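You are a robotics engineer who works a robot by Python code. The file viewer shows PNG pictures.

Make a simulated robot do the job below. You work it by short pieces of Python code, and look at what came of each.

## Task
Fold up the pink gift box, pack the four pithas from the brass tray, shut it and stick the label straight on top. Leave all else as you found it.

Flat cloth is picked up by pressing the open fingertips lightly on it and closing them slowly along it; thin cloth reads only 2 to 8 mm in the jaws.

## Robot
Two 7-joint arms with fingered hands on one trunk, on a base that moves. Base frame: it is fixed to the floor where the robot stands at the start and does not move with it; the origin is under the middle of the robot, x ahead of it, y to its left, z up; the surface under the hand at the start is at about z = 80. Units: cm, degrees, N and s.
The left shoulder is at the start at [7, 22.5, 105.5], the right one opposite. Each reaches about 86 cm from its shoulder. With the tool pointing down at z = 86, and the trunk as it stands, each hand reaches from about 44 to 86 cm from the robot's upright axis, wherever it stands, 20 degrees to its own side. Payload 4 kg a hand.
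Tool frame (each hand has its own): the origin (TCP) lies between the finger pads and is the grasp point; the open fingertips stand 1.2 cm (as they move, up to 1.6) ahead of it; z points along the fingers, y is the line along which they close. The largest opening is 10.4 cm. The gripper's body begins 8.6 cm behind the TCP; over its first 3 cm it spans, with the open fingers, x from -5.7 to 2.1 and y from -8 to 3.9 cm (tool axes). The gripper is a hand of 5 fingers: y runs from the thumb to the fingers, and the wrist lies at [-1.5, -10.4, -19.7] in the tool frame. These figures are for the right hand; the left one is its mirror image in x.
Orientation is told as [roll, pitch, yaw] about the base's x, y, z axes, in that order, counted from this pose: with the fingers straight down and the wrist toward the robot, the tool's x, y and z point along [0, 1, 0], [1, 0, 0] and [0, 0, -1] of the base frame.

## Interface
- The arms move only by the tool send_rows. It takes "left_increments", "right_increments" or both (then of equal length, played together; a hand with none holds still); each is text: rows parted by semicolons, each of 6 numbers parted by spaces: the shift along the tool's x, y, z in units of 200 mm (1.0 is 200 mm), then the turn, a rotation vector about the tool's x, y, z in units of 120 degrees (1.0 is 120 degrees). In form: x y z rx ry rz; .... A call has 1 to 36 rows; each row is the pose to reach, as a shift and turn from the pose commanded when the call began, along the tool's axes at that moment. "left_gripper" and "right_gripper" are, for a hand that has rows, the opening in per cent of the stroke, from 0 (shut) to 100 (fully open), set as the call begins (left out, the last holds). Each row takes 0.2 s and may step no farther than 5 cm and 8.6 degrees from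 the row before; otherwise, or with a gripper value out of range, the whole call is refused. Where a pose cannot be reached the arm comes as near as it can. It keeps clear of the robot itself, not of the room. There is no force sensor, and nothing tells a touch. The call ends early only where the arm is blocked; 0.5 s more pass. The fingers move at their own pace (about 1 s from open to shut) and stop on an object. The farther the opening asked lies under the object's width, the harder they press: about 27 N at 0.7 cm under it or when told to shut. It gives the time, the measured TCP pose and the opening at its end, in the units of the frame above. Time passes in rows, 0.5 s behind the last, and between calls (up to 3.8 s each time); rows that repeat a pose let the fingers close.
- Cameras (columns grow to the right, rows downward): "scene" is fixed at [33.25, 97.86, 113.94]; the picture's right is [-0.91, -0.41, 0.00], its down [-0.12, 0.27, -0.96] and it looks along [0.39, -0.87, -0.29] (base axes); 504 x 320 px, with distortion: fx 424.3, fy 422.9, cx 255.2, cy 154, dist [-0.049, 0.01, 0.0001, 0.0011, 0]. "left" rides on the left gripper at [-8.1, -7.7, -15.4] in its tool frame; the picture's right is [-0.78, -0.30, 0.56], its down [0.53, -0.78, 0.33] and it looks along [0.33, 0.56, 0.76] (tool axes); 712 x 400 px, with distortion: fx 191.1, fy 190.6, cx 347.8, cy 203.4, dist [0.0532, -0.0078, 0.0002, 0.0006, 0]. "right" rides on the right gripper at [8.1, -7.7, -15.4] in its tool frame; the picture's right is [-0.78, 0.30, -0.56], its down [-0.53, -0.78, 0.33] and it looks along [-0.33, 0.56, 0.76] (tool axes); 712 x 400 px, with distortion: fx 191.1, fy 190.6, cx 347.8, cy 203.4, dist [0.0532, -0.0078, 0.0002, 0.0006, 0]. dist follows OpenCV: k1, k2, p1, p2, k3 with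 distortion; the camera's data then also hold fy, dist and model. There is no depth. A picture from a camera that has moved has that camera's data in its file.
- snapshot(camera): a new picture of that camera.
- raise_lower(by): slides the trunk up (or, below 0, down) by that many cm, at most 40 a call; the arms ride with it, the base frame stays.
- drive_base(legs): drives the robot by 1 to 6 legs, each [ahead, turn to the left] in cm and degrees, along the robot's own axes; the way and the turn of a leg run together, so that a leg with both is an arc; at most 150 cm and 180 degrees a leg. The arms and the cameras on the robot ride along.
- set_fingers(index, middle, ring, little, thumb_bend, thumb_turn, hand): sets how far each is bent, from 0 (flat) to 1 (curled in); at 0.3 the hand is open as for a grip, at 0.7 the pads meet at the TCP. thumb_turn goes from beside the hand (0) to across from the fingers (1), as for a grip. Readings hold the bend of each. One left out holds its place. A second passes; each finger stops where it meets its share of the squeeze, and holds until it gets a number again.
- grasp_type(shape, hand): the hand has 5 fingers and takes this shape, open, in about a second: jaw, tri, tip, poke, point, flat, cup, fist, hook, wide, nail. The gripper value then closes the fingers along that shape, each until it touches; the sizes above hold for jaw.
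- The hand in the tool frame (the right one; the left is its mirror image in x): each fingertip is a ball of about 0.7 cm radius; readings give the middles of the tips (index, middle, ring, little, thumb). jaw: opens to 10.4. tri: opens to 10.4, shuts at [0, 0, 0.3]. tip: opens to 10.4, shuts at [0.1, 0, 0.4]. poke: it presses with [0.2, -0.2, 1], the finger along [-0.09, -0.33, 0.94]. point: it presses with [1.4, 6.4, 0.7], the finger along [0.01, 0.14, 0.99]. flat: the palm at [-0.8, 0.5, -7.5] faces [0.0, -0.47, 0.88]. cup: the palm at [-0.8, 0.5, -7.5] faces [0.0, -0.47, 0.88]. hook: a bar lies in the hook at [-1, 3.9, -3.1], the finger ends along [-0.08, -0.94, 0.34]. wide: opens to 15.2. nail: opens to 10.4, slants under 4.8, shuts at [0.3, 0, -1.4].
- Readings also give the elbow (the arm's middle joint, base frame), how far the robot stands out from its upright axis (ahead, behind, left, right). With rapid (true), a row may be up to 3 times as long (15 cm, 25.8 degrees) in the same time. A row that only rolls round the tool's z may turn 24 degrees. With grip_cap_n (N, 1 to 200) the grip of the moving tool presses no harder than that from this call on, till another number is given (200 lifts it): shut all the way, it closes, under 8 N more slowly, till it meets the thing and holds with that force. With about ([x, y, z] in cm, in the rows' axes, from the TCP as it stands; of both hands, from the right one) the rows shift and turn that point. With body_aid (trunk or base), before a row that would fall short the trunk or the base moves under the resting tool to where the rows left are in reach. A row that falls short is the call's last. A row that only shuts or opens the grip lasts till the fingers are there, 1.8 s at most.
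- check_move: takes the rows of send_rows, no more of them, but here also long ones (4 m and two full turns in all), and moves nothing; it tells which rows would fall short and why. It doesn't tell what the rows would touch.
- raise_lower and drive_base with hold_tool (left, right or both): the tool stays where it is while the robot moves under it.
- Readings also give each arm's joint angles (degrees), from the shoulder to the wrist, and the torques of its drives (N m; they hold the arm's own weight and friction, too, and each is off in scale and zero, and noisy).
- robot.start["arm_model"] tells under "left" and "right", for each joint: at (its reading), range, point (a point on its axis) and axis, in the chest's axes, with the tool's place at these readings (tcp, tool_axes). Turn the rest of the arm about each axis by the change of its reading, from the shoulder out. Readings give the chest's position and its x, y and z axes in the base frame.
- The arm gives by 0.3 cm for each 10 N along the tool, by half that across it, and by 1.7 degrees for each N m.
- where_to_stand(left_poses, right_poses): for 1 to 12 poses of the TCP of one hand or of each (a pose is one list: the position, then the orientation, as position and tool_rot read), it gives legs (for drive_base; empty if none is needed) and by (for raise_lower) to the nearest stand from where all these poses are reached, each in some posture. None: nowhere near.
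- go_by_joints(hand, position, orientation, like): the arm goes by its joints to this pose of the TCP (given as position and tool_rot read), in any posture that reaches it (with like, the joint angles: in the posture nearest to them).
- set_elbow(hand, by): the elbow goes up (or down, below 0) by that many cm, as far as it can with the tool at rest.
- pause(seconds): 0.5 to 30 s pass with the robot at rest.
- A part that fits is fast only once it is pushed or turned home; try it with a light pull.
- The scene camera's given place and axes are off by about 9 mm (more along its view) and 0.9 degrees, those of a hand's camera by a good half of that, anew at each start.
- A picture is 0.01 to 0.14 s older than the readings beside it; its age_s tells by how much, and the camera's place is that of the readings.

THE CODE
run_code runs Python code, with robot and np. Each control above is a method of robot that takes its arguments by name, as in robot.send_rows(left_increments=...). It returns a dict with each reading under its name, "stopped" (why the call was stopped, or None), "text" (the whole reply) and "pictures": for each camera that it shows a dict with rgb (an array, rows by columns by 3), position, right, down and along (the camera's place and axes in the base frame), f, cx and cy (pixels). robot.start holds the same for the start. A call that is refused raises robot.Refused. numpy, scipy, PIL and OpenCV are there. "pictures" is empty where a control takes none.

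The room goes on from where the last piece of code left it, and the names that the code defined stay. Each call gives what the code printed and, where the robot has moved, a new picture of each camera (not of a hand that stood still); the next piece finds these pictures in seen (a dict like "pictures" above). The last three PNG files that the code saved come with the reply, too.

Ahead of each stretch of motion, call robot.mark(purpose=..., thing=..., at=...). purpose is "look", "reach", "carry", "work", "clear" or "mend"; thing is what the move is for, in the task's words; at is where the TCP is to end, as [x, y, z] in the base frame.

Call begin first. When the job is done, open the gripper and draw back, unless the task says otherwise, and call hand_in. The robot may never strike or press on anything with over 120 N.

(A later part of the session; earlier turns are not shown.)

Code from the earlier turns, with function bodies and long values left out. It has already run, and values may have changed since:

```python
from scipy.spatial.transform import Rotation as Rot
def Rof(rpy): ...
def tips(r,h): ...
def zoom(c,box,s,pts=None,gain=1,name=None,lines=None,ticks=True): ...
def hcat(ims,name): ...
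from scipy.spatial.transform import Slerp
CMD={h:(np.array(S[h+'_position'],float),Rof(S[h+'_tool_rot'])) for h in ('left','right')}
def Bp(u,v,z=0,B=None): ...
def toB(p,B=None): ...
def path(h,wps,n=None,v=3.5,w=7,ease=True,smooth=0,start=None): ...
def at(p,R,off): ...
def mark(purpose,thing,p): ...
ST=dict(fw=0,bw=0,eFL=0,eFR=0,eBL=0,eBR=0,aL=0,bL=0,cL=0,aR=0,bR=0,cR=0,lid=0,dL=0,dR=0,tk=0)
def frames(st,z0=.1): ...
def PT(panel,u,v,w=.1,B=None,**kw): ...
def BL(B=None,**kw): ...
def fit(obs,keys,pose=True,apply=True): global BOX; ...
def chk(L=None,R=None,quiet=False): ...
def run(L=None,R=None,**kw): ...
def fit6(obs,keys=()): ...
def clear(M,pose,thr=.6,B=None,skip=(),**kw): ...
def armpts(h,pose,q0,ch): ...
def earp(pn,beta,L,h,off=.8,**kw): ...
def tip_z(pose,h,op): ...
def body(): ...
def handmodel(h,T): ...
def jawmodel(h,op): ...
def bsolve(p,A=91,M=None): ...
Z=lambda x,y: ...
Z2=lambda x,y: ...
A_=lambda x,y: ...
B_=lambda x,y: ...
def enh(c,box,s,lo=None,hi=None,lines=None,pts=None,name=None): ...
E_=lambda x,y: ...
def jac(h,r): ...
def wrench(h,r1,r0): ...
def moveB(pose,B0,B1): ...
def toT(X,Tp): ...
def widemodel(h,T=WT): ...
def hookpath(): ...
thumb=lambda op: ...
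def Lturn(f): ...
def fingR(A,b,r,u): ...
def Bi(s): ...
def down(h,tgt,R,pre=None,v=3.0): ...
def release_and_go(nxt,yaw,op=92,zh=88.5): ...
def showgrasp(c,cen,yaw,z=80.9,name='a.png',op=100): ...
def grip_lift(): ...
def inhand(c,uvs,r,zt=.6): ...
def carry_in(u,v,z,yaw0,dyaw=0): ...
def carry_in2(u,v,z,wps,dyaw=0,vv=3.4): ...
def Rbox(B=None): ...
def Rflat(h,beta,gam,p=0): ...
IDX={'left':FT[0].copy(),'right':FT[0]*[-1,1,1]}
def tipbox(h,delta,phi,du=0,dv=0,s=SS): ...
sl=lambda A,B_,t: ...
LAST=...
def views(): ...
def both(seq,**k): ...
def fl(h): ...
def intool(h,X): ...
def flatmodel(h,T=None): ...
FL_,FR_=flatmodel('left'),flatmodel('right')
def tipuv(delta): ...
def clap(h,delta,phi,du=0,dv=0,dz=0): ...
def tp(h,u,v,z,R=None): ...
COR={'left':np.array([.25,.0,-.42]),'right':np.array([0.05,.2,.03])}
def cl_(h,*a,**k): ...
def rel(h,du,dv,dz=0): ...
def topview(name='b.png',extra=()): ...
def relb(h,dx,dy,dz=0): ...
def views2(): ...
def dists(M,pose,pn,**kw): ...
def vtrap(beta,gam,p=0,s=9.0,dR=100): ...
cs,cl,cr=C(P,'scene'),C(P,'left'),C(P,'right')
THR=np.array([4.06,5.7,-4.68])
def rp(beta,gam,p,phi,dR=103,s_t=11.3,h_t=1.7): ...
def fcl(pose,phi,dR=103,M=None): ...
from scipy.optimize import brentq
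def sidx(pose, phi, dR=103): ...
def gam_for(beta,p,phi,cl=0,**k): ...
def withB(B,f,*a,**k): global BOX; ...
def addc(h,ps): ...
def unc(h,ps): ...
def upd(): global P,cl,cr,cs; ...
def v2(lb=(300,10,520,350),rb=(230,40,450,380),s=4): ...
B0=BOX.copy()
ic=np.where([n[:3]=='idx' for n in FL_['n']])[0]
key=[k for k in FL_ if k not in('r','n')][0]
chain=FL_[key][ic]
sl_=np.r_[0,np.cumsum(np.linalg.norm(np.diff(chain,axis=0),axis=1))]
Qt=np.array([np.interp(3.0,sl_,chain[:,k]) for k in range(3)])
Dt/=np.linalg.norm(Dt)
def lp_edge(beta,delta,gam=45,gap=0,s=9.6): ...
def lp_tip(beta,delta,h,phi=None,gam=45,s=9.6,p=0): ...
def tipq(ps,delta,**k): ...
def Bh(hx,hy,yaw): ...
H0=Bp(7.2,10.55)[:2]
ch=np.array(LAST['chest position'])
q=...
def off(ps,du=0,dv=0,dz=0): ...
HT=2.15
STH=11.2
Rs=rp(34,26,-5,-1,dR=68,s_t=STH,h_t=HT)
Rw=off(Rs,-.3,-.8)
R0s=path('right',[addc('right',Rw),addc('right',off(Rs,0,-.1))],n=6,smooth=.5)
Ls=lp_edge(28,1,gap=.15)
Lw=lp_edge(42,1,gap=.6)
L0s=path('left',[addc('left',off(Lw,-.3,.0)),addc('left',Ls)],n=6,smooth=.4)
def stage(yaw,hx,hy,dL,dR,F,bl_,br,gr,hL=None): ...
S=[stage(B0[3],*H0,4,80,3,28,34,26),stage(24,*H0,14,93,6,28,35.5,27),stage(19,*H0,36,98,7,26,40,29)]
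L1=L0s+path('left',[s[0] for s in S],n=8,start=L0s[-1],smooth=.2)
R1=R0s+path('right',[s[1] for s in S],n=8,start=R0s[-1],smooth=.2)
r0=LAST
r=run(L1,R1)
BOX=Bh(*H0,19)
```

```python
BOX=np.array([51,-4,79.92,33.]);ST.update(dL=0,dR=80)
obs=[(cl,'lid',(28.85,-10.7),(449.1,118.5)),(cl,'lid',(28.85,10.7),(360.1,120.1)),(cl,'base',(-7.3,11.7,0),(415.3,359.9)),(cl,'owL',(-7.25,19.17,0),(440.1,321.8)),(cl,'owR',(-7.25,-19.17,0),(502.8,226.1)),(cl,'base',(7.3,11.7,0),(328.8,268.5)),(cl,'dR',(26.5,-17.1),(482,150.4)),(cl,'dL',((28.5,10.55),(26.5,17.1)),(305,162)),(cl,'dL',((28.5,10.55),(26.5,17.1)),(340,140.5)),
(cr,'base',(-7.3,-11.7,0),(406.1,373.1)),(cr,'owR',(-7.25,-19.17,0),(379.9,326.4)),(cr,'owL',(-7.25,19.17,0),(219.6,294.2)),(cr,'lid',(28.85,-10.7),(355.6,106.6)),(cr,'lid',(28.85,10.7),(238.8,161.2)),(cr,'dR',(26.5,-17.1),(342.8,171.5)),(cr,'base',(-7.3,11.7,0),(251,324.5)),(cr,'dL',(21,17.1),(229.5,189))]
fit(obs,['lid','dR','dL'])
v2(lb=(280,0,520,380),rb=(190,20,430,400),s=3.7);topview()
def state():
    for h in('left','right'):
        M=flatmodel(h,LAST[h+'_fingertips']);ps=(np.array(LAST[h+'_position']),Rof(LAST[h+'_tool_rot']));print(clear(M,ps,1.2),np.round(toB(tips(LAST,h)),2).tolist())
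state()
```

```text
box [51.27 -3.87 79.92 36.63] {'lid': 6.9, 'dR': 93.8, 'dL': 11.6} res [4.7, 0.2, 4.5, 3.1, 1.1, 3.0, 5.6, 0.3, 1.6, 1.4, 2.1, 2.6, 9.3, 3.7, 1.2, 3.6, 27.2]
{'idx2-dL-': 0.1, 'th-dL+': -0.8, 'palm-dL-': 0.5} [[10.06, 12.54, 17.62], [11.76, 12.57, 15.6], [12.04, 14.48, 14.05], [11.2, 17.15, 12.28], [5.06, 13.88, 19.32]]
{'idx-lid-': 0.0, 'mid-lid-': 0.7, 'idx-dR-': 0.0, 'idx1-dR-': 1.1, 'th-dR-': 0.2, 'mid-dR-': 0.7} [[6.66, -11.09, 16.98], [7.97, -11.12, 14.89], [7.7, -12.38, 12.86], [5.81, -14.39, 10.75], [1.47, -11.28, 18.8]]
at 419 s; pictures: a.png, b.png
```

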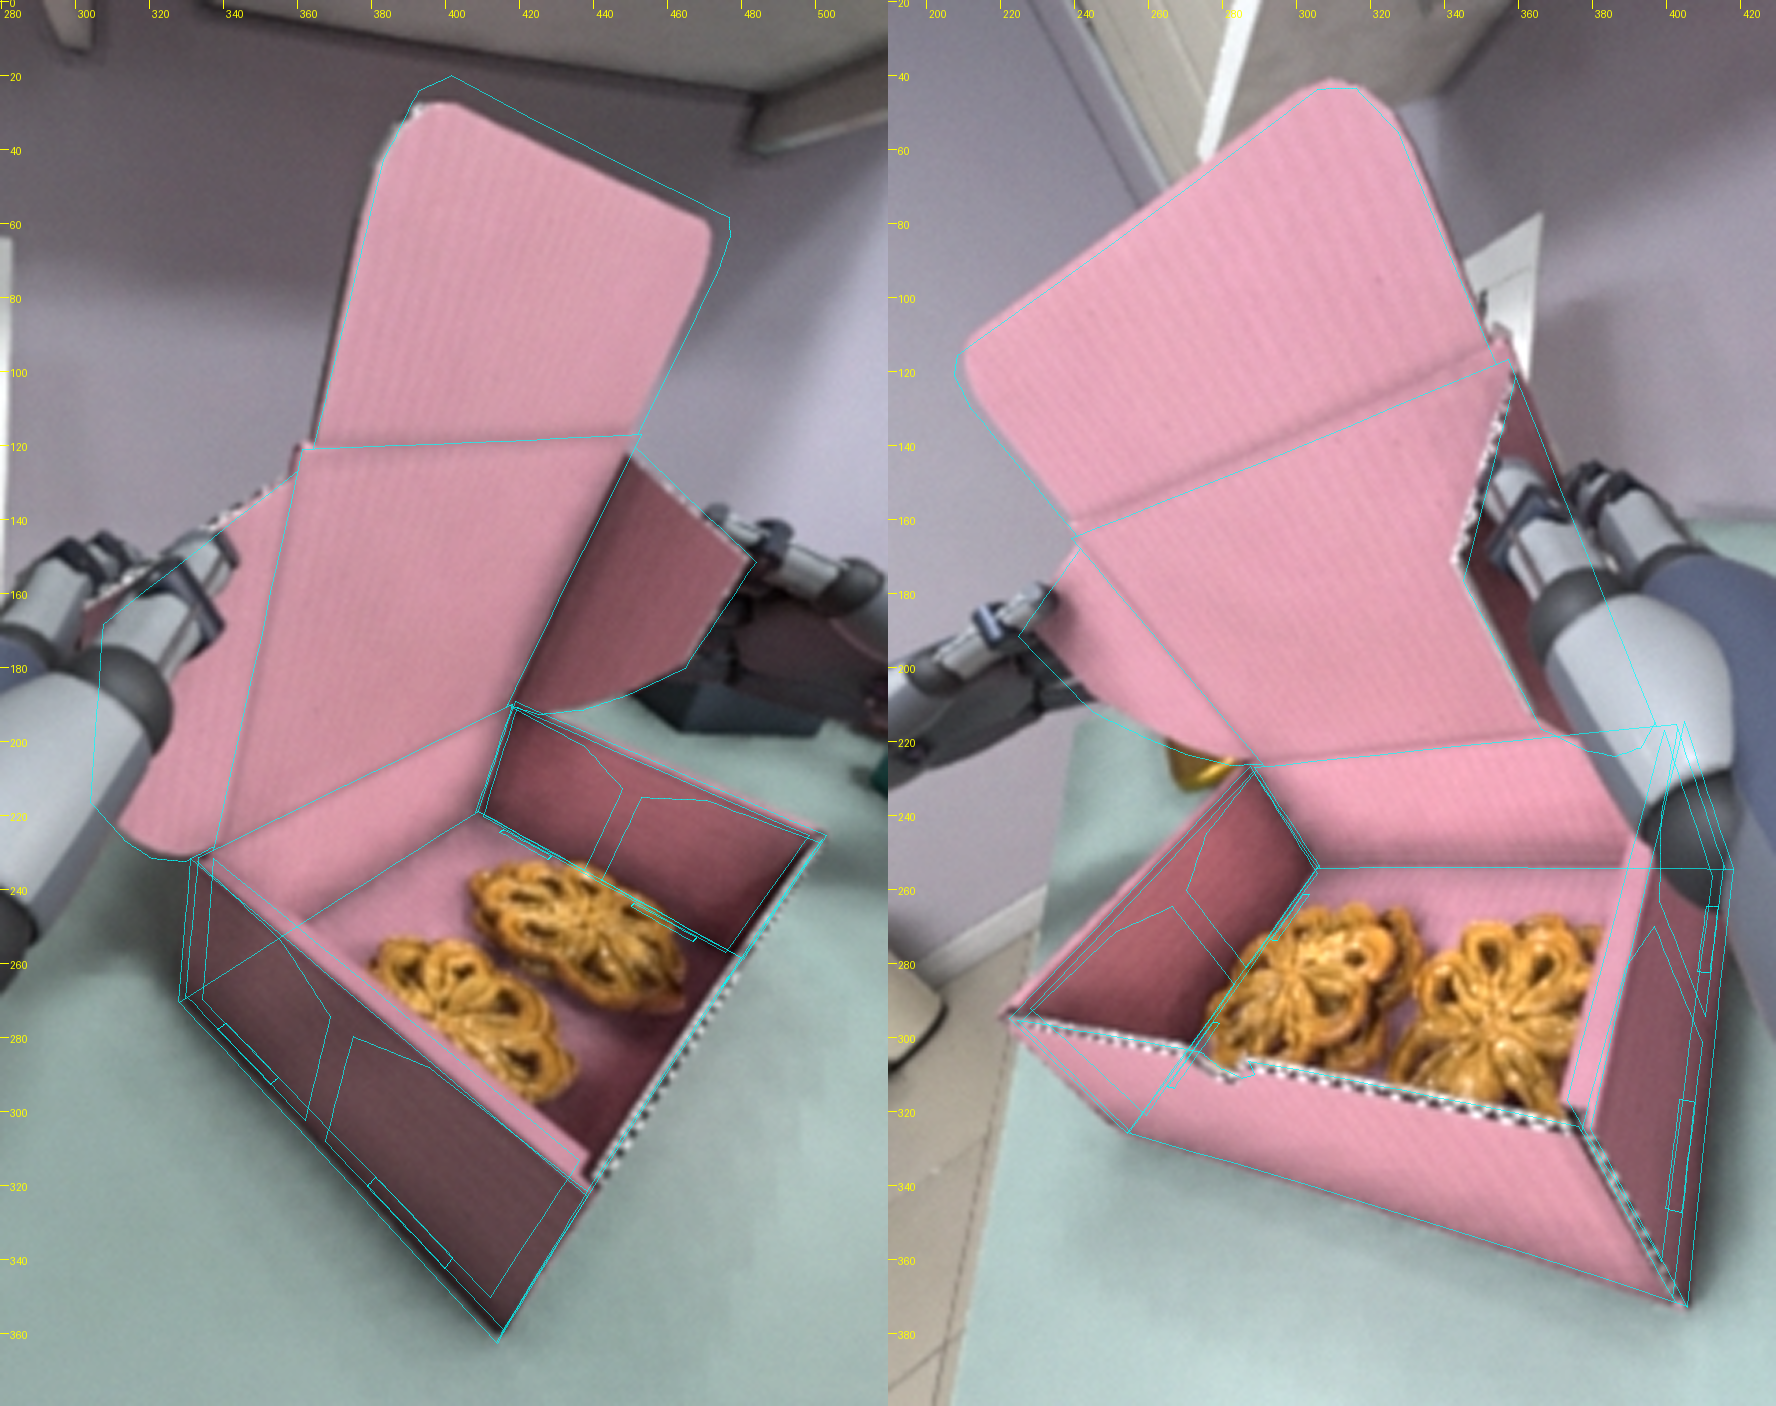

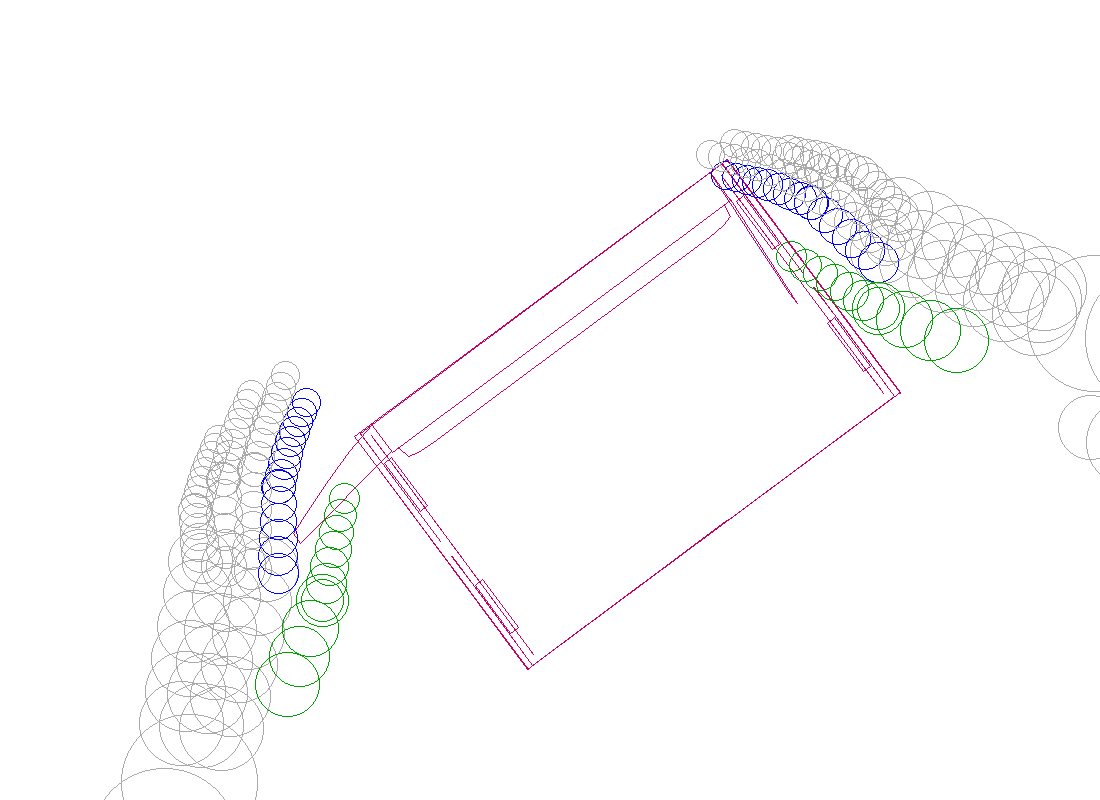

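```python
ST['dL']=7
B0=BOX.copy()
def Ept(dL=None,s=10,**k):
    kw=dict(k); 
    if dL is not None: kw['dL']=dL
    return PT('dL',14.74+s,17.1,.075,**kw)
E0=Ept();print('E0',E0,'corner',PT('lid',14.74+9.3,-10.6,0))
pl=(np.array(LAST['left_position']),Rof(LAST['left_tool_rot']))
Wt=pl[1].T@(E0-pl[0]);print('E in tool',Wt, 'cmd-act',CMD['left'][0]-pl[0])
d=pl[1]@Dt;print('left idx az',np.degrees(np.arctan2(d[1],d[0])))
chainR=chain*[-1,1,1]
def rq(beta,gam,p,a,phi=2,s=9.2,gap=0):
    R=Rflat('right',beta,gam,p);Q=np.array([np.interp(a,sl_,chainR[:,k]) for k in range(3)])
    Q2=np.array([np.interp(a+.5,sl_,chainR[:,k]) for k in range(3)]);d=R@(Q-Q2);d/=np.linalg.norm(d)
    c=PT('lid',14.74+s,-10.6,0,lid=phi);sd=PT('lid',15.74+s,-10.6,0,lid=phi)-c
    n=np.cross(d,sd);n/=np.linalg.norm(n)
    if n@(Rbox()@[1,-1,1])<0:n=-n
    return at(c+n*(.74+gap),R,Q)
def thq(ps,dR,phi=2):
    F=frames({**ST,'dR':dR,'lid':phi});q=np.linalg.inv(F['dR'])@np.r_[toB(ps[0]+ps[1]@THR),1];return np.round([q[0]-14.74,-q[1]-10.55,-q[2]-.72],2)
def dR_of(ps,phi=2):
    return brentq(lambda d:thq(ps,d,phi)[2],20,160,xtol=.1)
for b,g,a in ((23,29,0.2),(40,20,.3),(48,14,.6),(52,14,1.9),(52,14,2.2),(52,22,1.9),(48,35,1.9),(44,45,1.9),(44,45,2.2),(50,50,2.2)):
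    ps=rq(b,g,-5,a);d=dR_of(ps);print(b,g,a,'dR',round(d),thq(ps,d),fcl(ps,2,d))
```

```text
E0 [45.3  12.94 97.34] corner [62.56 -8.68 96.75]
E in tool [-1.16  4.01 -6.04] cmd-act [ 0.25 -0.05 -0.05]
left idx az -14.333959862503164
23 29 0.2 dR 86 [11.56  4.11  0.  ] {'idx': (0.08, 9.2, -11.0, -0.6), 'mid': (1.51, 7.5, -12.4, -1.4), 'rin': (2.14, 5.3, -12.8, -1.7), 'lit': (3.36, 3.3, -14.7, 0.0), 'tip': [9.2, -11.0, -0.6], 'wr': [-13.6, -26.9, 15.0]}
40 20 0.3 dR 63 [11.71  4.02  0.  ] {'idx': (0.07, 9.2, -11.2, -0.5), 'mid': (1.23, 7.3, -11.5, -1.7), 'rin': (1.51, 5.0, -11.6, -2.0), 'lit': (2.36, 2.8, -13.6, -0.6), 'tip': [9.2, -10.7, -0.8], 'wr': [-7.9, -32.0, 14.0]}
48 14 0.6 dR 53 [11.77  3.75 -0.  ] {'idx': (0.04, 9.2, -10.8, -0.7), 'mid': (1.03, 7.2, -11.4, -1.6), 'rin': (1.07, 4.9, -11.2, -1.7), 'lit': (1.51, 2.6, -12.7, -0.6), 'tip': [9.2, -10.3, -0.9], 'wr': [-4.7, -33.5, 13.4]}
52 14 1.9 dR 63 [11.74  2.6   0.  ] {'idx': (0.03, 9.2, -10.6, -0.8), 'mid': (0.88, 7.1, -11.3, -1.5), 'rin': (1.04, 4.9, -10.9, -1.7), 'lit': (0.76, 2.6, -11.5, -1.1), 'tip': [9.2, -9.1, -1.2], 'wr': [-2.7, -33.1, 13.4]}
52 14 2.2 dR 67 [11.74  2.39  0.  ] {'idx': (-0.0, 9.2, -10.9, -0.7), 'mid': (0.86, 7.1, -11.6, -1.3), 'rin': (1.02, 4.9, -11.2, -1.7), 'lit': (0.69, 2.6, -11.2, -1.2), 'tip': [9.2, -8.8, -1.3], 'wr': [-2.6, -32.8, 13.4]}
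52 22 1.9 dR 70 [11.55  2.67 -0.  ] {'idx': (0.03, 9.2, -10.6, -0.8), 'mid': (1.15, 7.3, -11.5, -1.7), 'rin': (1.58, 5.1, -11.3, -2.2), 'lit': (1.66, 2.8, -12.0, -1.9), 'tip': [9.1, -9.1, -1.3], 'wr': [-2.6, -33.2, 14.1]}
48 35 1.9 dR 83 [11.14  2.84  0.  ] {'idx': (0.03, 9.2, -10.7, -0.8), 'mid': (1.55, 7.6, -11.9, -1.9), 'rin': (2.44, 5.5, -12.1, -2.8), 'lit': (3.07, 3.3, -13.2, -2.7), 'tip': [8.9, -9.2, -1.4], 'wr': [-4.3, -32.6, 15.4]}
44 45 1.9 dR 92 [10.75  3.    0.  ] {'idx': (0.04, 9.1, -10.8, -0.8), 'mid': (1.8, 7.9, -12.2, -2.0), 'rin': (3.03, 6.0, -12.8, -3.1), 'lit': (4.06, 3.9, -14.1, -3.2), 'tip': [8.8, -9.4, -1.5], 'wr': [-6.0, -31.7, 16.4]}
44 45 2.2 dR 96 [10.7   2.83 -0.  ] {'idx': (-0.0, 9.2, -11.0, -0.6), 'mid': (1.77, 7.8, -12.0, -2.1), 'rin': (3.02, 5.9, -12.6, -3.2), 'lit': (3.99, 3.9, -13.9, -3.3), 'tip': [8.8, -9.2, -1.7], 'wr': [-5.9, -31.5, 16.3]}
50 50 2.2 dR 92 [10.47  2.91 -0.  ] {'idx': (-0.0, 9.2, -11.0, -0.6), 'mid': (1.88, 8.0, -11.9, -2.3), 'rin': (3.28, 6.2, -12.4, -3.6), 'lit': (4.43, 4.2, -13.8, -4.0), 'tip': [8.7, -9.1, -1.6], 'wr': [-3.8, -32.6, 16.8]}
at 419 s; pictures: none, as the robot has not moved
```

```python
def Rz(d): return Rot.from_euler('z',d,degrees=True).as_matrix()
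def Bc(cx,cy,yaw,phi):
    B=np.array([0,0,79.92,yaw]);c=PT('lid',14.74+9.2,-10.6,0,B=B,lid=phi);return np.array([cx-c[0],cy-c[1],79.92,yaw])
L_0=CMD['left'];Wc=L_0[1].T@(E0-L_0[0])
def key2(cx,cy,yaw,phi,rho,dL,b,g,a,preR,preL=0,dz=0):
    B=Bc(cx,cy,yaw,phi)
    def f():
        Ee=Ept(dL,lid=phi);Ee[2]=E0[2]+dz
        L=off(at(Ee,Rz(rho)@L_0[1],Wc),0,-preL)
        R=addc('right',rq(b,g,-5,a,phi,gap=-preR))
        return L,R,B
    return withB(B,f)
k0=key2(62.56,-8.68,36.6,7,0,7,23,29,.1,0);print('cmd - nominal (tip, box frame)',Rbox().T@((CMD['right'][0]+CMD['right'][1]@IDX['right'])-(k0[1][0]+k0[1][1]@IDX['right'])))
KS=[key2(62.2,-9.4,29.5,6,0,14,35,23,.3,.9),key2(61.8,-10.3,21,5,0,23,46,16,.7,.6),key2(61,-11.3,9,3,0,35,52,19,2.0,.5)]
L2=path('left',[k[0] for k in KS],n=12,smooth=.3);R2=path('right',[k[1] for k in KS],n=12,smooth=.3)
for k in KS: print(np.round(k[2],1),np.round(k[0][0],1),np.round(k[1][0],1))
for a,b in zip(L2,R2): print(np.round(a[0]+a[1]@Wc,2),np.round(b[0]+b[1]@IDX['right'],2))
def path2(KS,ns):
    L=[];R=[];sl,sr=CMD['left'],CMD['right']
    W=[(sl,sr)]+[(k[0],k[1]) for k in KS];s=np.r_[0,np.cumsum(ns)];n=int(round(s[-1]))+1
    wt=np.ones(n);wt[0]=.5;wt[-1]=.35;wt[-2]=.75;t=np.cumsum(wt)/wt.sum()*s[-1]
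    out=[]
    for j in (0,1):
        sl_r=Slerp(s,Rot.from_matrix([w[j][1] for w in W]));Pp=np.array([w[j][0] for w in W])
        out.append([(np.array([np.interp(ti,s,Pp[:,k]) for k in range(3)]),sl_r(min(ti,s[-1])).as_matrix()) for ti in t])
    return out
L2,R2=path2(KS,[3,4,5]);chk(L2,R2)
q=np.array(LAST['right_joint angles'])
for k in KS: q,e,J=armpts('right',k[1],q,ch);print(np.round(q))
q=np.array(LAST['left_joint angles'])
for k in KS+[key2(58,-13.5,-10,2,21,95,44,45,2.2,.5),key2(60,-13,0,2,31,95,44,45,2.2,.5)]: q,e,J=armpts('left',k[0],q,ch);print(np.round(q),np.round(k[2],1),withB(k[2],clear,FL_,k[0],1.5,skip=('dL','lid')))
```

```text
cmd - nominal (tip, box frame) [-0.46  0.95 -0.17]
[51.5 -3.3 79.9 29.5] [46.3  9.4 91.4] [ 54.1 -12.8  92.3]
[51.9 -2.7 79.9 21. ] [48.7  9.9 91.4] [ 53.7 -13.5  93.1]
[52.6 -1.9 79.9  9. ] [52.2 10.  91.4] [ 53.1 -12.5  92.7]
[45.64 13.08 97.34] [62.49 -8.17 96.55]
[46.34 13.36 97.34] [62.42 -8.4  96.57]
[47.04 13.6  97.34] [62.34 -8.61 96.6 ]
[47.76 13.79 97.34] [62.26 -8.81 96.63]
[48.49 13.93 97.34] [62.21 -9.   96.65]
[49.23 14.04 97.34] [62.18 -9.16 96.66]
[49.97 14.12 97.34] [62.15 -9.3  96.67]
[50.71 14.18 97.34] [62.08 -9.3  96.6 ]
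[51.46 14.22 97.34] [61.98 -9.36 96.66]
[52.2  14.25 97.34] [61.84 -9.29 96.65]
[52.76 14.28 97.34] [61.73 -9.24 96.64]
[53.02 14.3  97.34] [61.68 -9.22 96.64]
13 rows: every row is in reach
[ 38.  19.  -8.  61. 105. -90. -14.]
[ 41.  19.  -8.  56. 108. -95. -11.]
[ 34.  19.  -6.  68. 106. -87.  -8.]
[  89.   56. -126.  134.  156.   56.  -23.] [51.5 -3.3 79.9 29.5] {}
[  90.   55. -125.  130.  158.   52.  -22.] [51.9 -2.7 79.9 21. ] {}
[  91.   53. -124.  123.  159.   47.  -20.] [52.6 -1.9 79.9  9. ] {}
[ 44.  31. -68. 117. 164.  75. -60.] [ 53.   -1.8  79.9 -10. ] {}
[ 42.  24. -69. 116. 158.  89. -58.] [53.  -2.4 79.9  0. ] {}
at 419 s; pictures: scene
```

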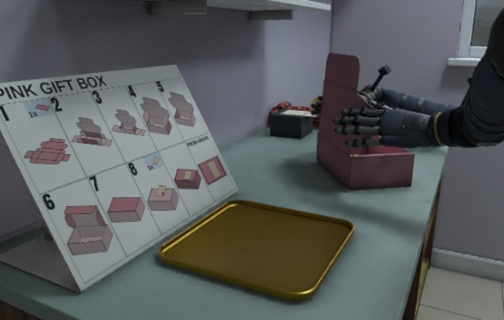

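```python
r0=LAST
mark('work','left dust flap of the pink gift box: fold it in',L2[-1][0])
r=run(L2,R2)
upd()
BOX=KS[-1][2].copy();ST.update(dL=35,dR=72,lid=3)
v2(lb=(280,0,520,380),rb=(190,20,430,400),s=3.7)
print(np.round(wrench('left',r,r0),1),np.round(wrench('right',r,r0),1))
```

```text
t 422.4 chest [-2.11, 0.02, 114.56]
left pos [52.02  9.98 91.82] err [-0.19 -0.06  0.45] rot err [ 0.3  -0.62  0.06] open 9.6 flat elbow [26.17, 47.75, 114.04]
   q [91.9, 53.3, -124.3, 124.3, 159.3, 47.6, -20.9] tq [11.63, -1.82, 5.33, 1.27, -0.3, 0.16, 0.16]
   bend [0.01, 0.0, 0.01, 0.06, 0.7, 0.0] tips [[-1.15, 9.46, -2.27], [1.02, 10.63, -1.87], [3.23, 9.67, -2.44], [5.4, 7.06, -3.14], [-4.0, 5.6, -4.69]]
   tips in box [[16.66, 8.42, 17.4], [18.71, 8.79, 16.03], [19.02, 10.72, 14.5], [17.89, 13.32, 12.51], [12.09, 10.25, 19.57]]
right pos [ 53.08 -12.67  92.77] err [ 0.01 -0.21  0.03] rot err [ 0.24  0.21 -0.24] open 0.03 flat elbow [23.83, -33.08, 89.75]
   q [33.5, 19.3, -5.9, 67.8, 106.0, -86.7, -8.1] tq [14.56, 3.2, 1.82, 5.27, 1.43, -0.05, -0.5]
   bend [0.0, 0.0, 0.0, 0.0, 0.7, 0.0] tips [[1.17, 9.63, -2.49], [-1.05, 10.62, -1.86], [-3.29, 9.84, -2.3], [-5.5, 7.56, -3.7], [4.25, 5.56, -4.77]]
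   tips in box [[5.03, -10.8, 16.76], [6.52, -10.82, 14.75], [6.18, -11.78, 12.56], [4.27, -13.57, 10.28], [0.17, -11.97, 19.28]]
[ 7.4 -1.9  2.   1.7  2.3  0. ] [ 6.7 -3.9  1.4  0.1  0.1  0.3]
at 423 s; pictures: scene, right, left, a.png
```

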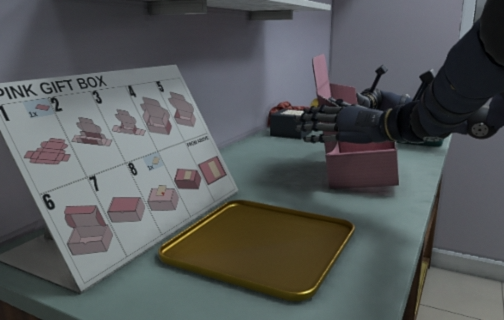

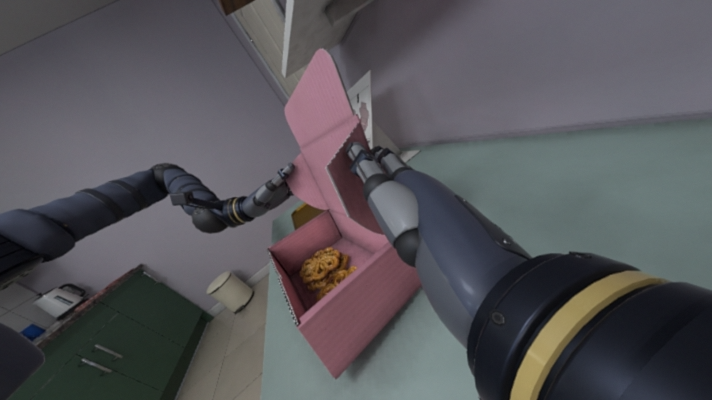

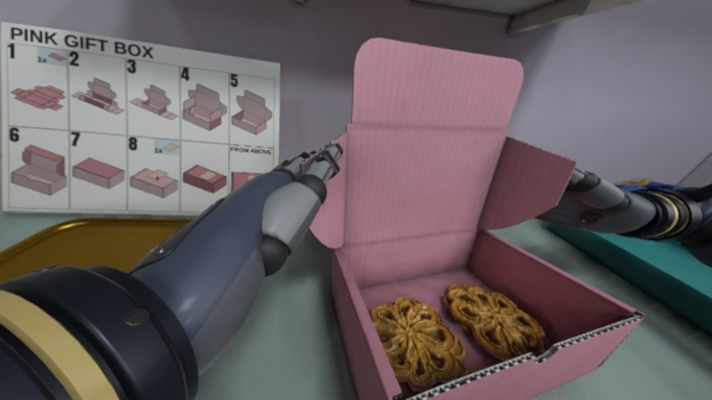

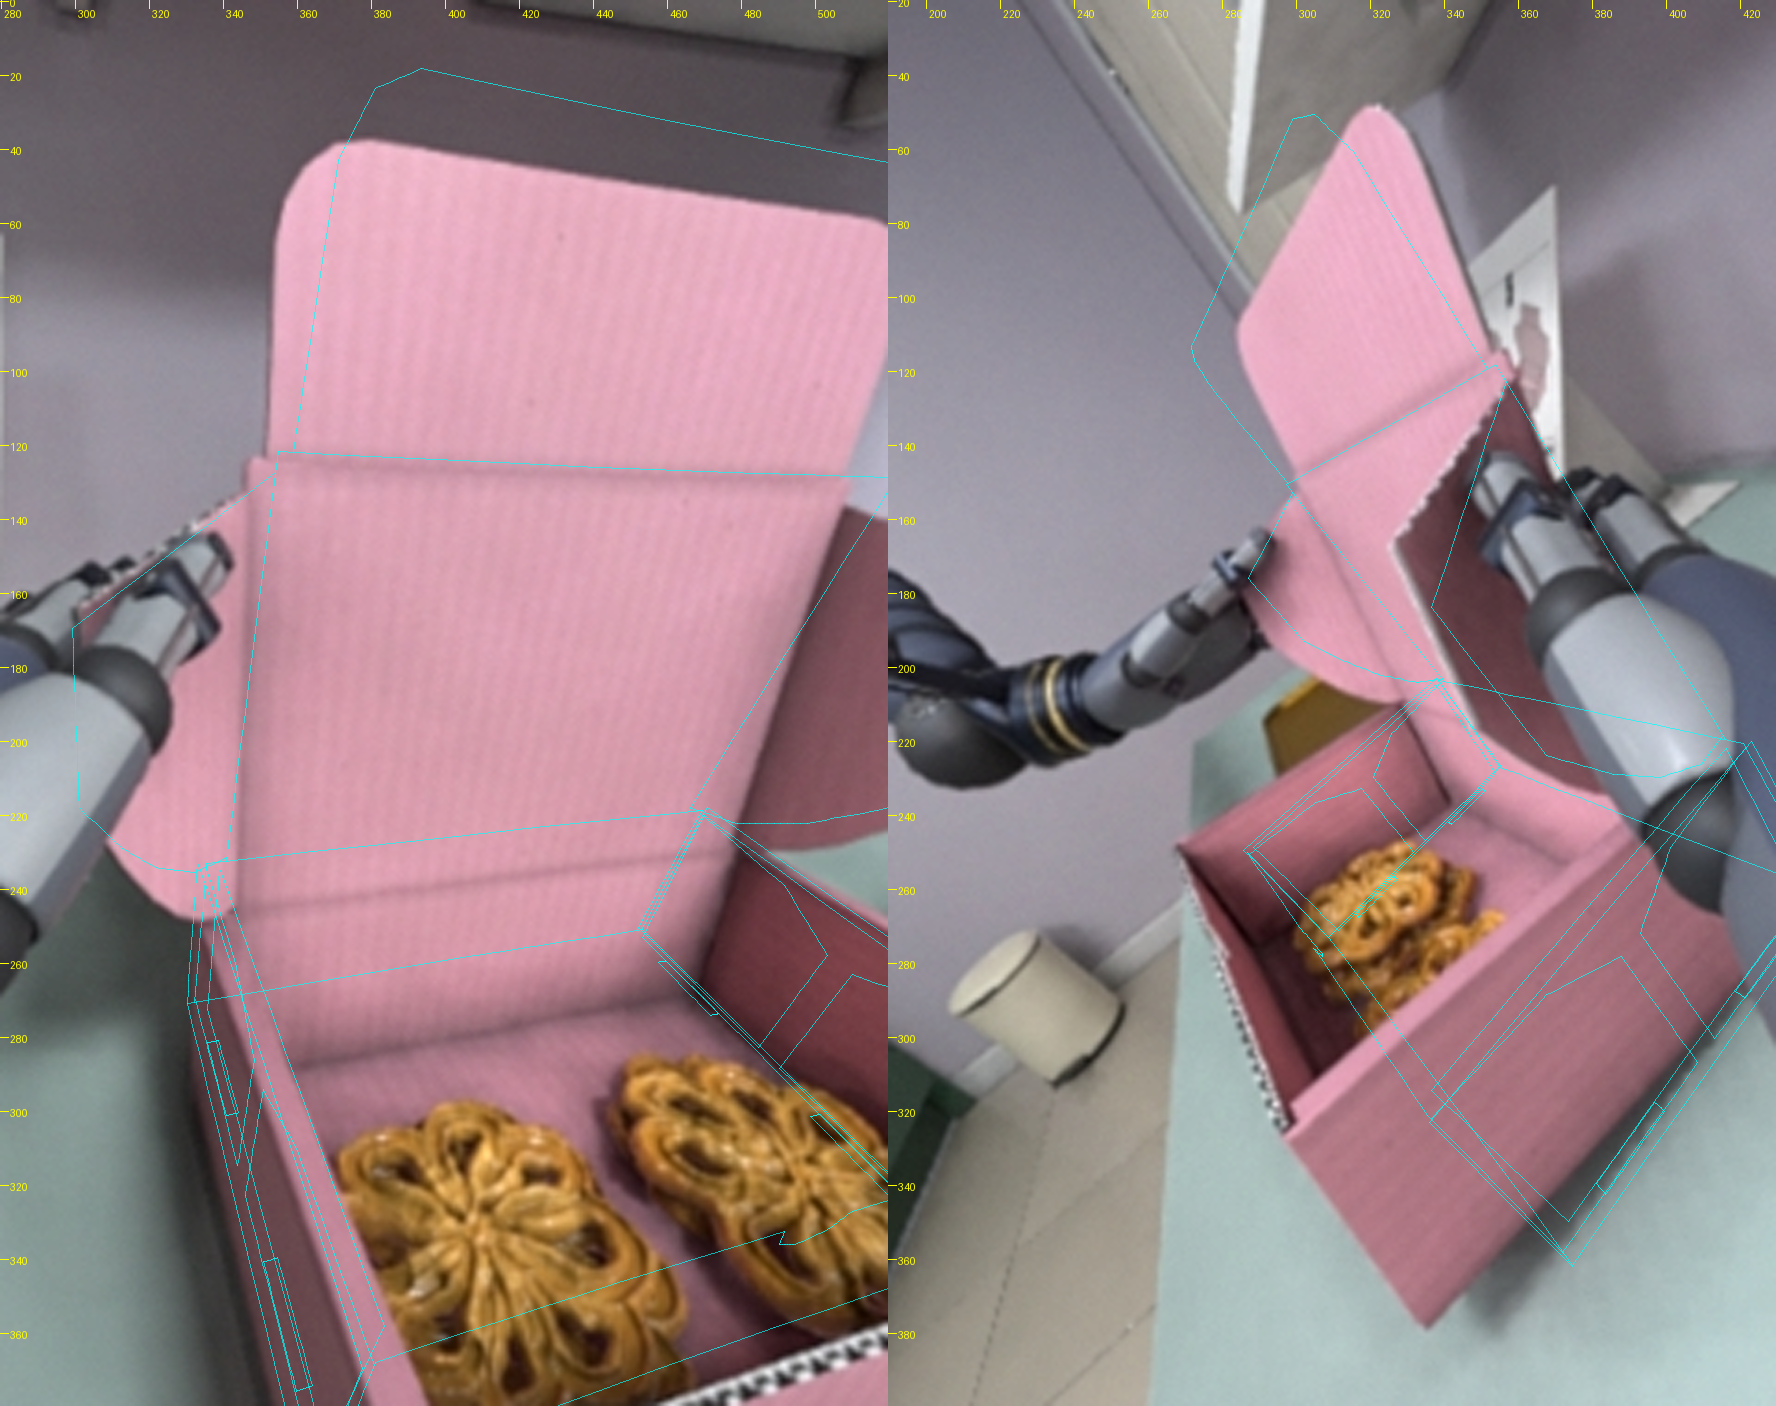

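```python
BOX=np.array([50,-2,79.92,9.]);ST.update(dL=30,dR=72,lid=-10)
obs=[(cl,'lid',(28.85,-10.7),(508,132.6)),(cl,'lid',(28.85,10.7),(346.6,123.1)),(cl,'lid',(14.74,10.55),(343.4,246.9)),(cl,'lid',(14.74,-10.55),(478.2,230.1)),(cl,'owR',(-7.25,-19.17,0),(645,316)),(cl,'base',(7.1,-10.75,.15),(467.4,269.3)),(cl,'dR',(26.5,-17.1),(576,161)),(cl,'dL',((28.5,10.55),(26.5,17.1)),(303,163.5)),(cl,'dL',((28.5,10.55),(26.5,17.1)),(335,139)),
(cr,'base',(-7.3,-11.7,0),(335.6,379.1)),(cr,'owR',(-7.25,-19.17,0),(297.4,327.2)),(cr,'owL',(-7.25,19.17,0),(267.4,248)),(cr,'lid',(28.85,-10.7),(356.4,114.2)),(cr,'lid',(28.85,10.7),(298.8,149.3)),(cr,'dR',(26.5,-17.1),(325.6,165.8))]
fit(obs,['lid','dR','dL'])
fit6(obs,['lid','dR','dL'])
a=zoom(cl,(280,20,660,400),2.6,lines=BL(),gain=1.4); b=zoom(cr,(230,20,440,400),2.6,lines=BL(),gain=1.4); hcat([a,b],'a.png');topview();state()
zoom(cs,(270,40,430,200),6,lines=BL(),gain=1.5,name='c.png')
```

```text
box [49.35 -0.99 79.92  6.43] {'lid': -14.5, 'dR': 62.6, 'dL': 64.5} res [2.4, 7.9, 6.0, 3.8, 34.6, 7.2, 12.6, 0.2, 5.0, 8.7, 17.9, 9.9, 5.9, 4.8, 5.6]
[48.76 -1.91 81.14  0.46 10.7   8.86 -0.72 75.14 53.78] [1.9 1.  1.9 3.1 1.2 3.6 5.4 0.2 1.3 2.5 3.1 0.3 7.3 3.1 0.7]
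{'th2-dL+': 0.6, 'idx2-dL-': 0.9, 'th-dL+': -0.6, 'palm-dL-': 0.9} [[11.75, 12.58, 17.4], [13.34, 13.94, 16.03], [12.64, 15.75, 14.5], [10.36, 17.43, 12.51], [6.88, 11.86, 19.57]]
{'idx-lid-': 0.7, 'idx1-lid-': 1.0, 'idx-dR-': 0.7, 'idx1-dR-': 1.0, 'th-dR-': 0.5} [[11.37, -9.88, 16.76], [12.67, -9.15, 14.75], [12.86, -10.15, 12.56], [12.1, -12.66, 10.28], [7.76, -13.33, 19.28]]
at 423 s; pictures: a.png, b.png, c.png
```

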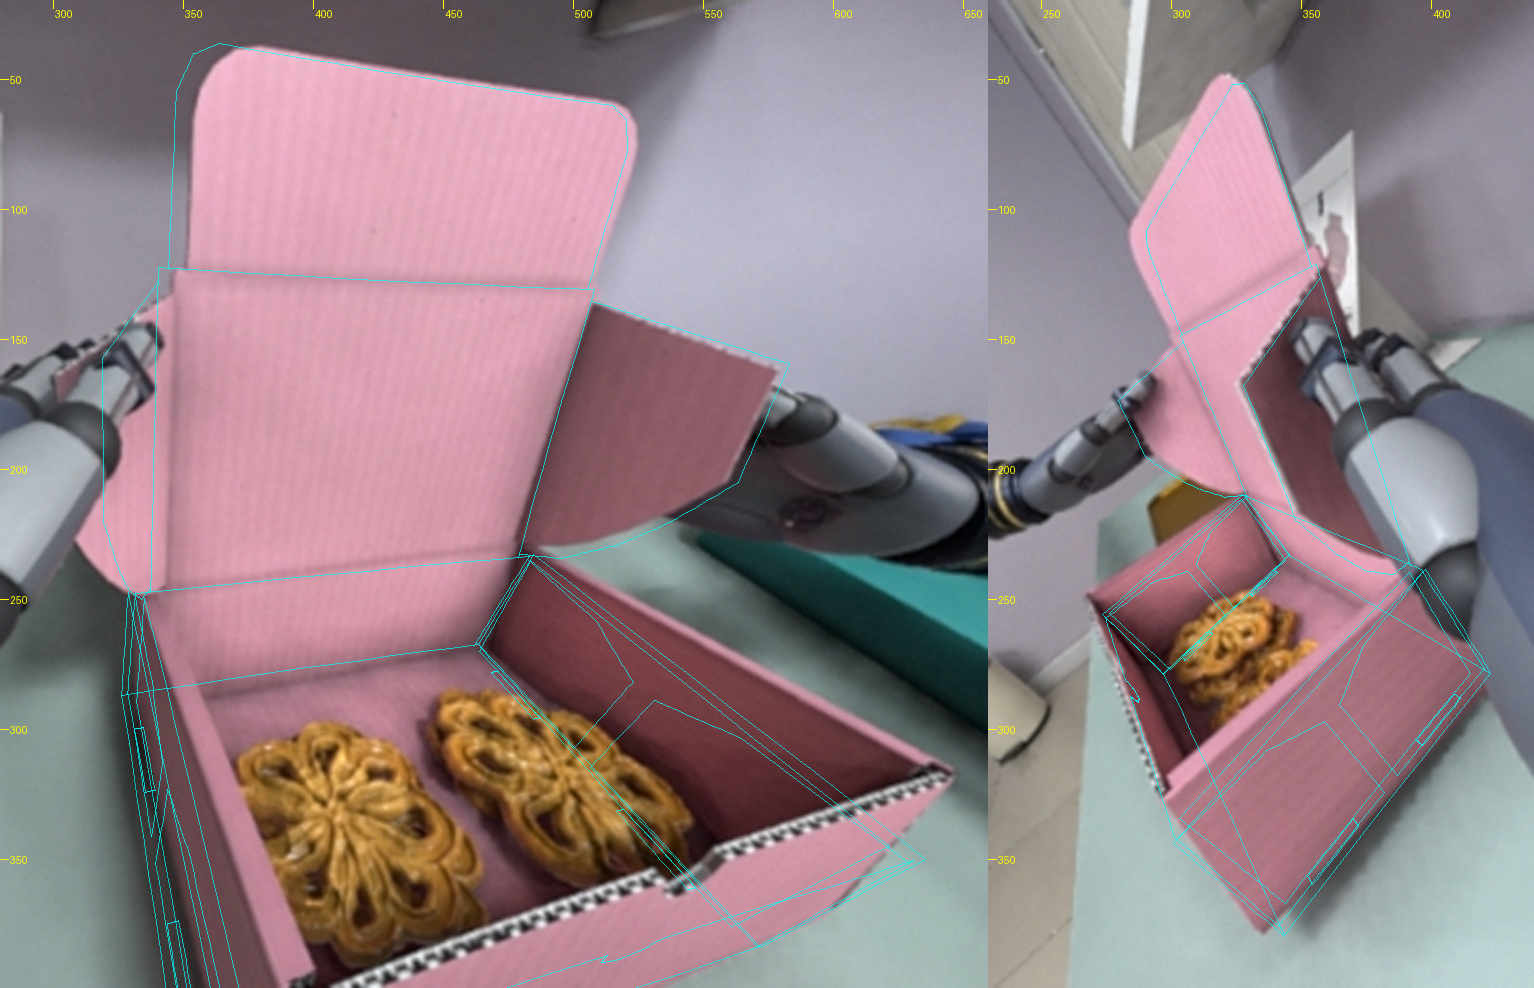

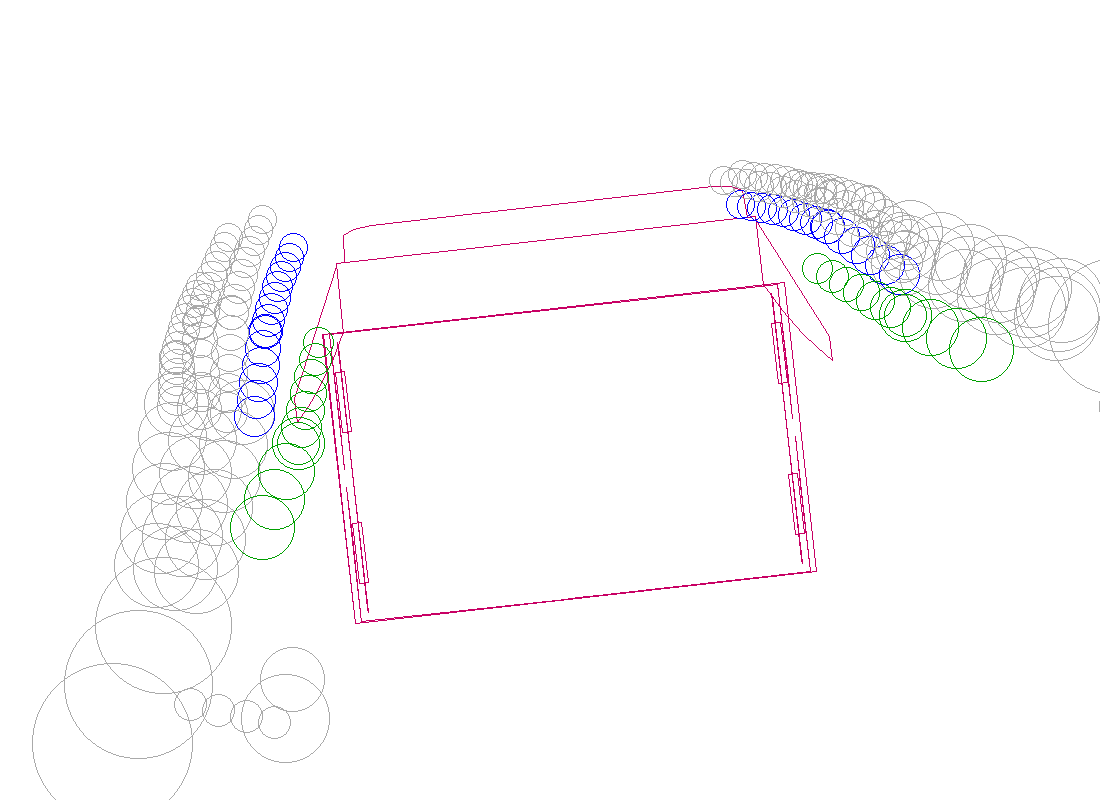

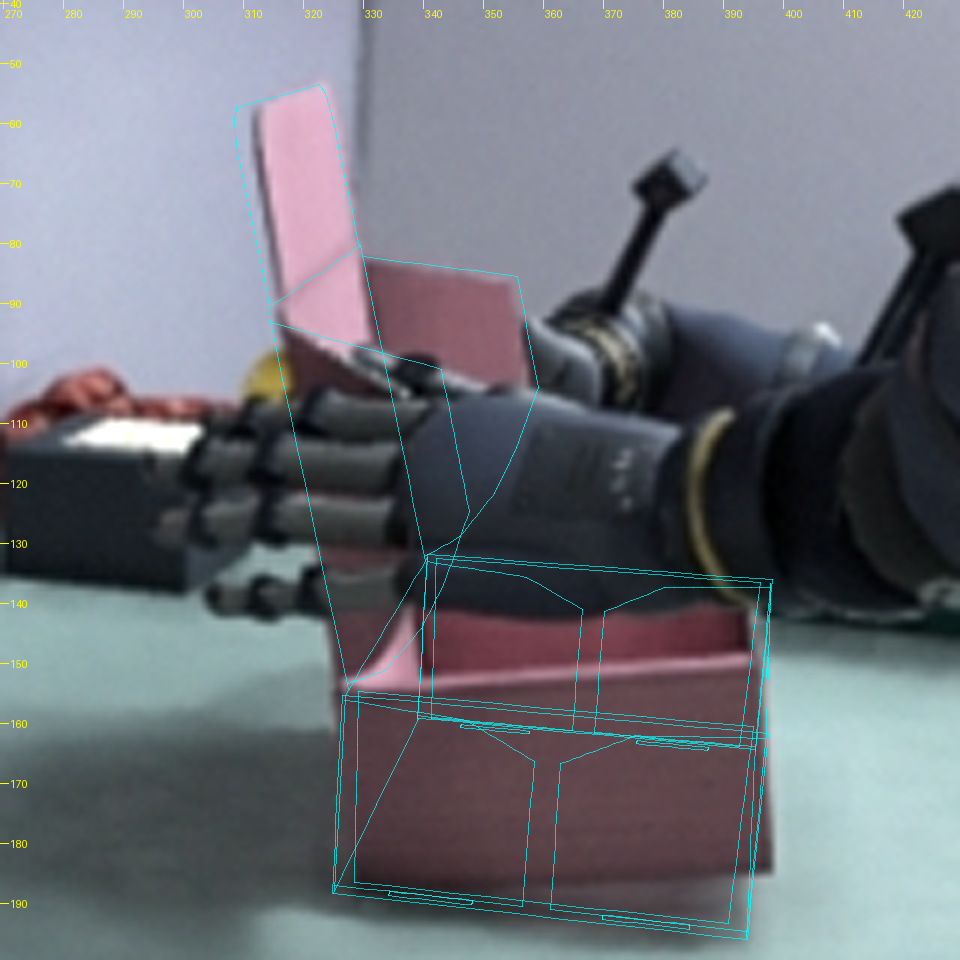

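```python
obs2=obs+[(cs,'dL',((28.5,10.55),(26.5,17.1)),(333,101.5)),(cs,'lid',(28.85,10.7),(315.5,90.5)),(cs,'base',(-7.3,11.7,0),(398,184.5)),(cs,'dR',(26.5,-17.1),(355.3,85.3)),(cl,'dL',((17.5,14.7),(21,17.1)),(308.5,227)),(cr,'dL',((17.5,14.7),(21,17.1)),(290,188))]
x6=fit6(obs2,['lid','dR','dL'])
def set6(x6):
    global BOX,RT,PV
    R6=Rot.from_euler('xyz',x6[3:6],degrees=True).as_matrix();PV=x6[:3]+R6@[7.25,0,0]
    yaw=np.degrees(np.arctan2(-R6[0,1],R6[1,1]));Rf=Rz(yaw);c=PV-Rf@[7.25,0,0];print('back edge',PV,'yaw',yaw)
    BOX=np.array([c[0],c[1],PV[2],yaw]);RT=Rf@R6.T
def U(ps): return (PV+RT@(ps[0]-PV),RT@ps[1])
def Uc(c):
    d=dict(c);d['position']=PV+RT@(c['position']-PV)
    for k in('right','down','along'): d[k]=RT@c[k]
    return d
set6(x6);ST.update(lid=x6[6],dR=x6[7],dL=x6[8])
a=zoom(Uc(cl),(280,20,660,400),2.6,lines=BL(),gain=1.4); b=zoom(Uc(cr),(230,20,440,400),2.6,lines=BL(),gain=1.4); hcat([a,b],'a.png')
a=zoom(Uc(cl),(280,110,370,260),6,lines=BL(),gain=1.4); b=zoom(Uc(cr),(260,130,350,280),6,lines=BL(),gain=1.4);c_=zoom(Uc(cs),(300,60,410,210),6,lines=BL(),gain=1.5); hcat([a,b,c_],'b.png')
for h in('left','right'):
    M=flatmodel(h,LAST[h+'_fingertips']);ps=U((np.array(LAST[h+'_position']),Rof(LAST[h+'_tool_rot'])));print(clear(M,ps,1.2),np.round(toB(ps[0]+np.array(LAST[h+'_fingertips'])@ps[1].T),2).tolist())
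```

```text
[48.94 -2.06 80.99 -0.42 10.72  7.93 -0.33 73.67 47.12] [2.7 3.5 1.2 2.1 1.2 2.2 6.3 3.6 1.1 2.9 2.8 2.5 7.  5.  0.5 0.6 1.6 0.8 0.4 1.7 2.9]
back edge [55.99 -1.07 79.64] yaw 8.006215146721198
{'idx1-dL-': 1.1, 'th-dL+': -0.1, 'palm-dL-': 0.3, 'idx2-dL-': -0.1} [[9.37, 13.13, 18.49], [11.22, 14.45, 17.46], [10.86, 16.3, 15.85], [9.03, 18.06, 13.49], [4.17, 12.54, 19.71]]
{'idx-lid-': 0.0, 'idx1-lid-': 0.2, 'idx-dR-': 0.0, 'idx1-dR-': 0.2, 'th-dR-': 0.4} [[8.54, -9.31, 17.52], [10.21, -8.6, 15.79], [10.78, -9.58, 13.67], [10.39, -12.05, 11.26], [4.44, -12.67, 19.28]]
at 423 s; pictures: a.png, b.png
```

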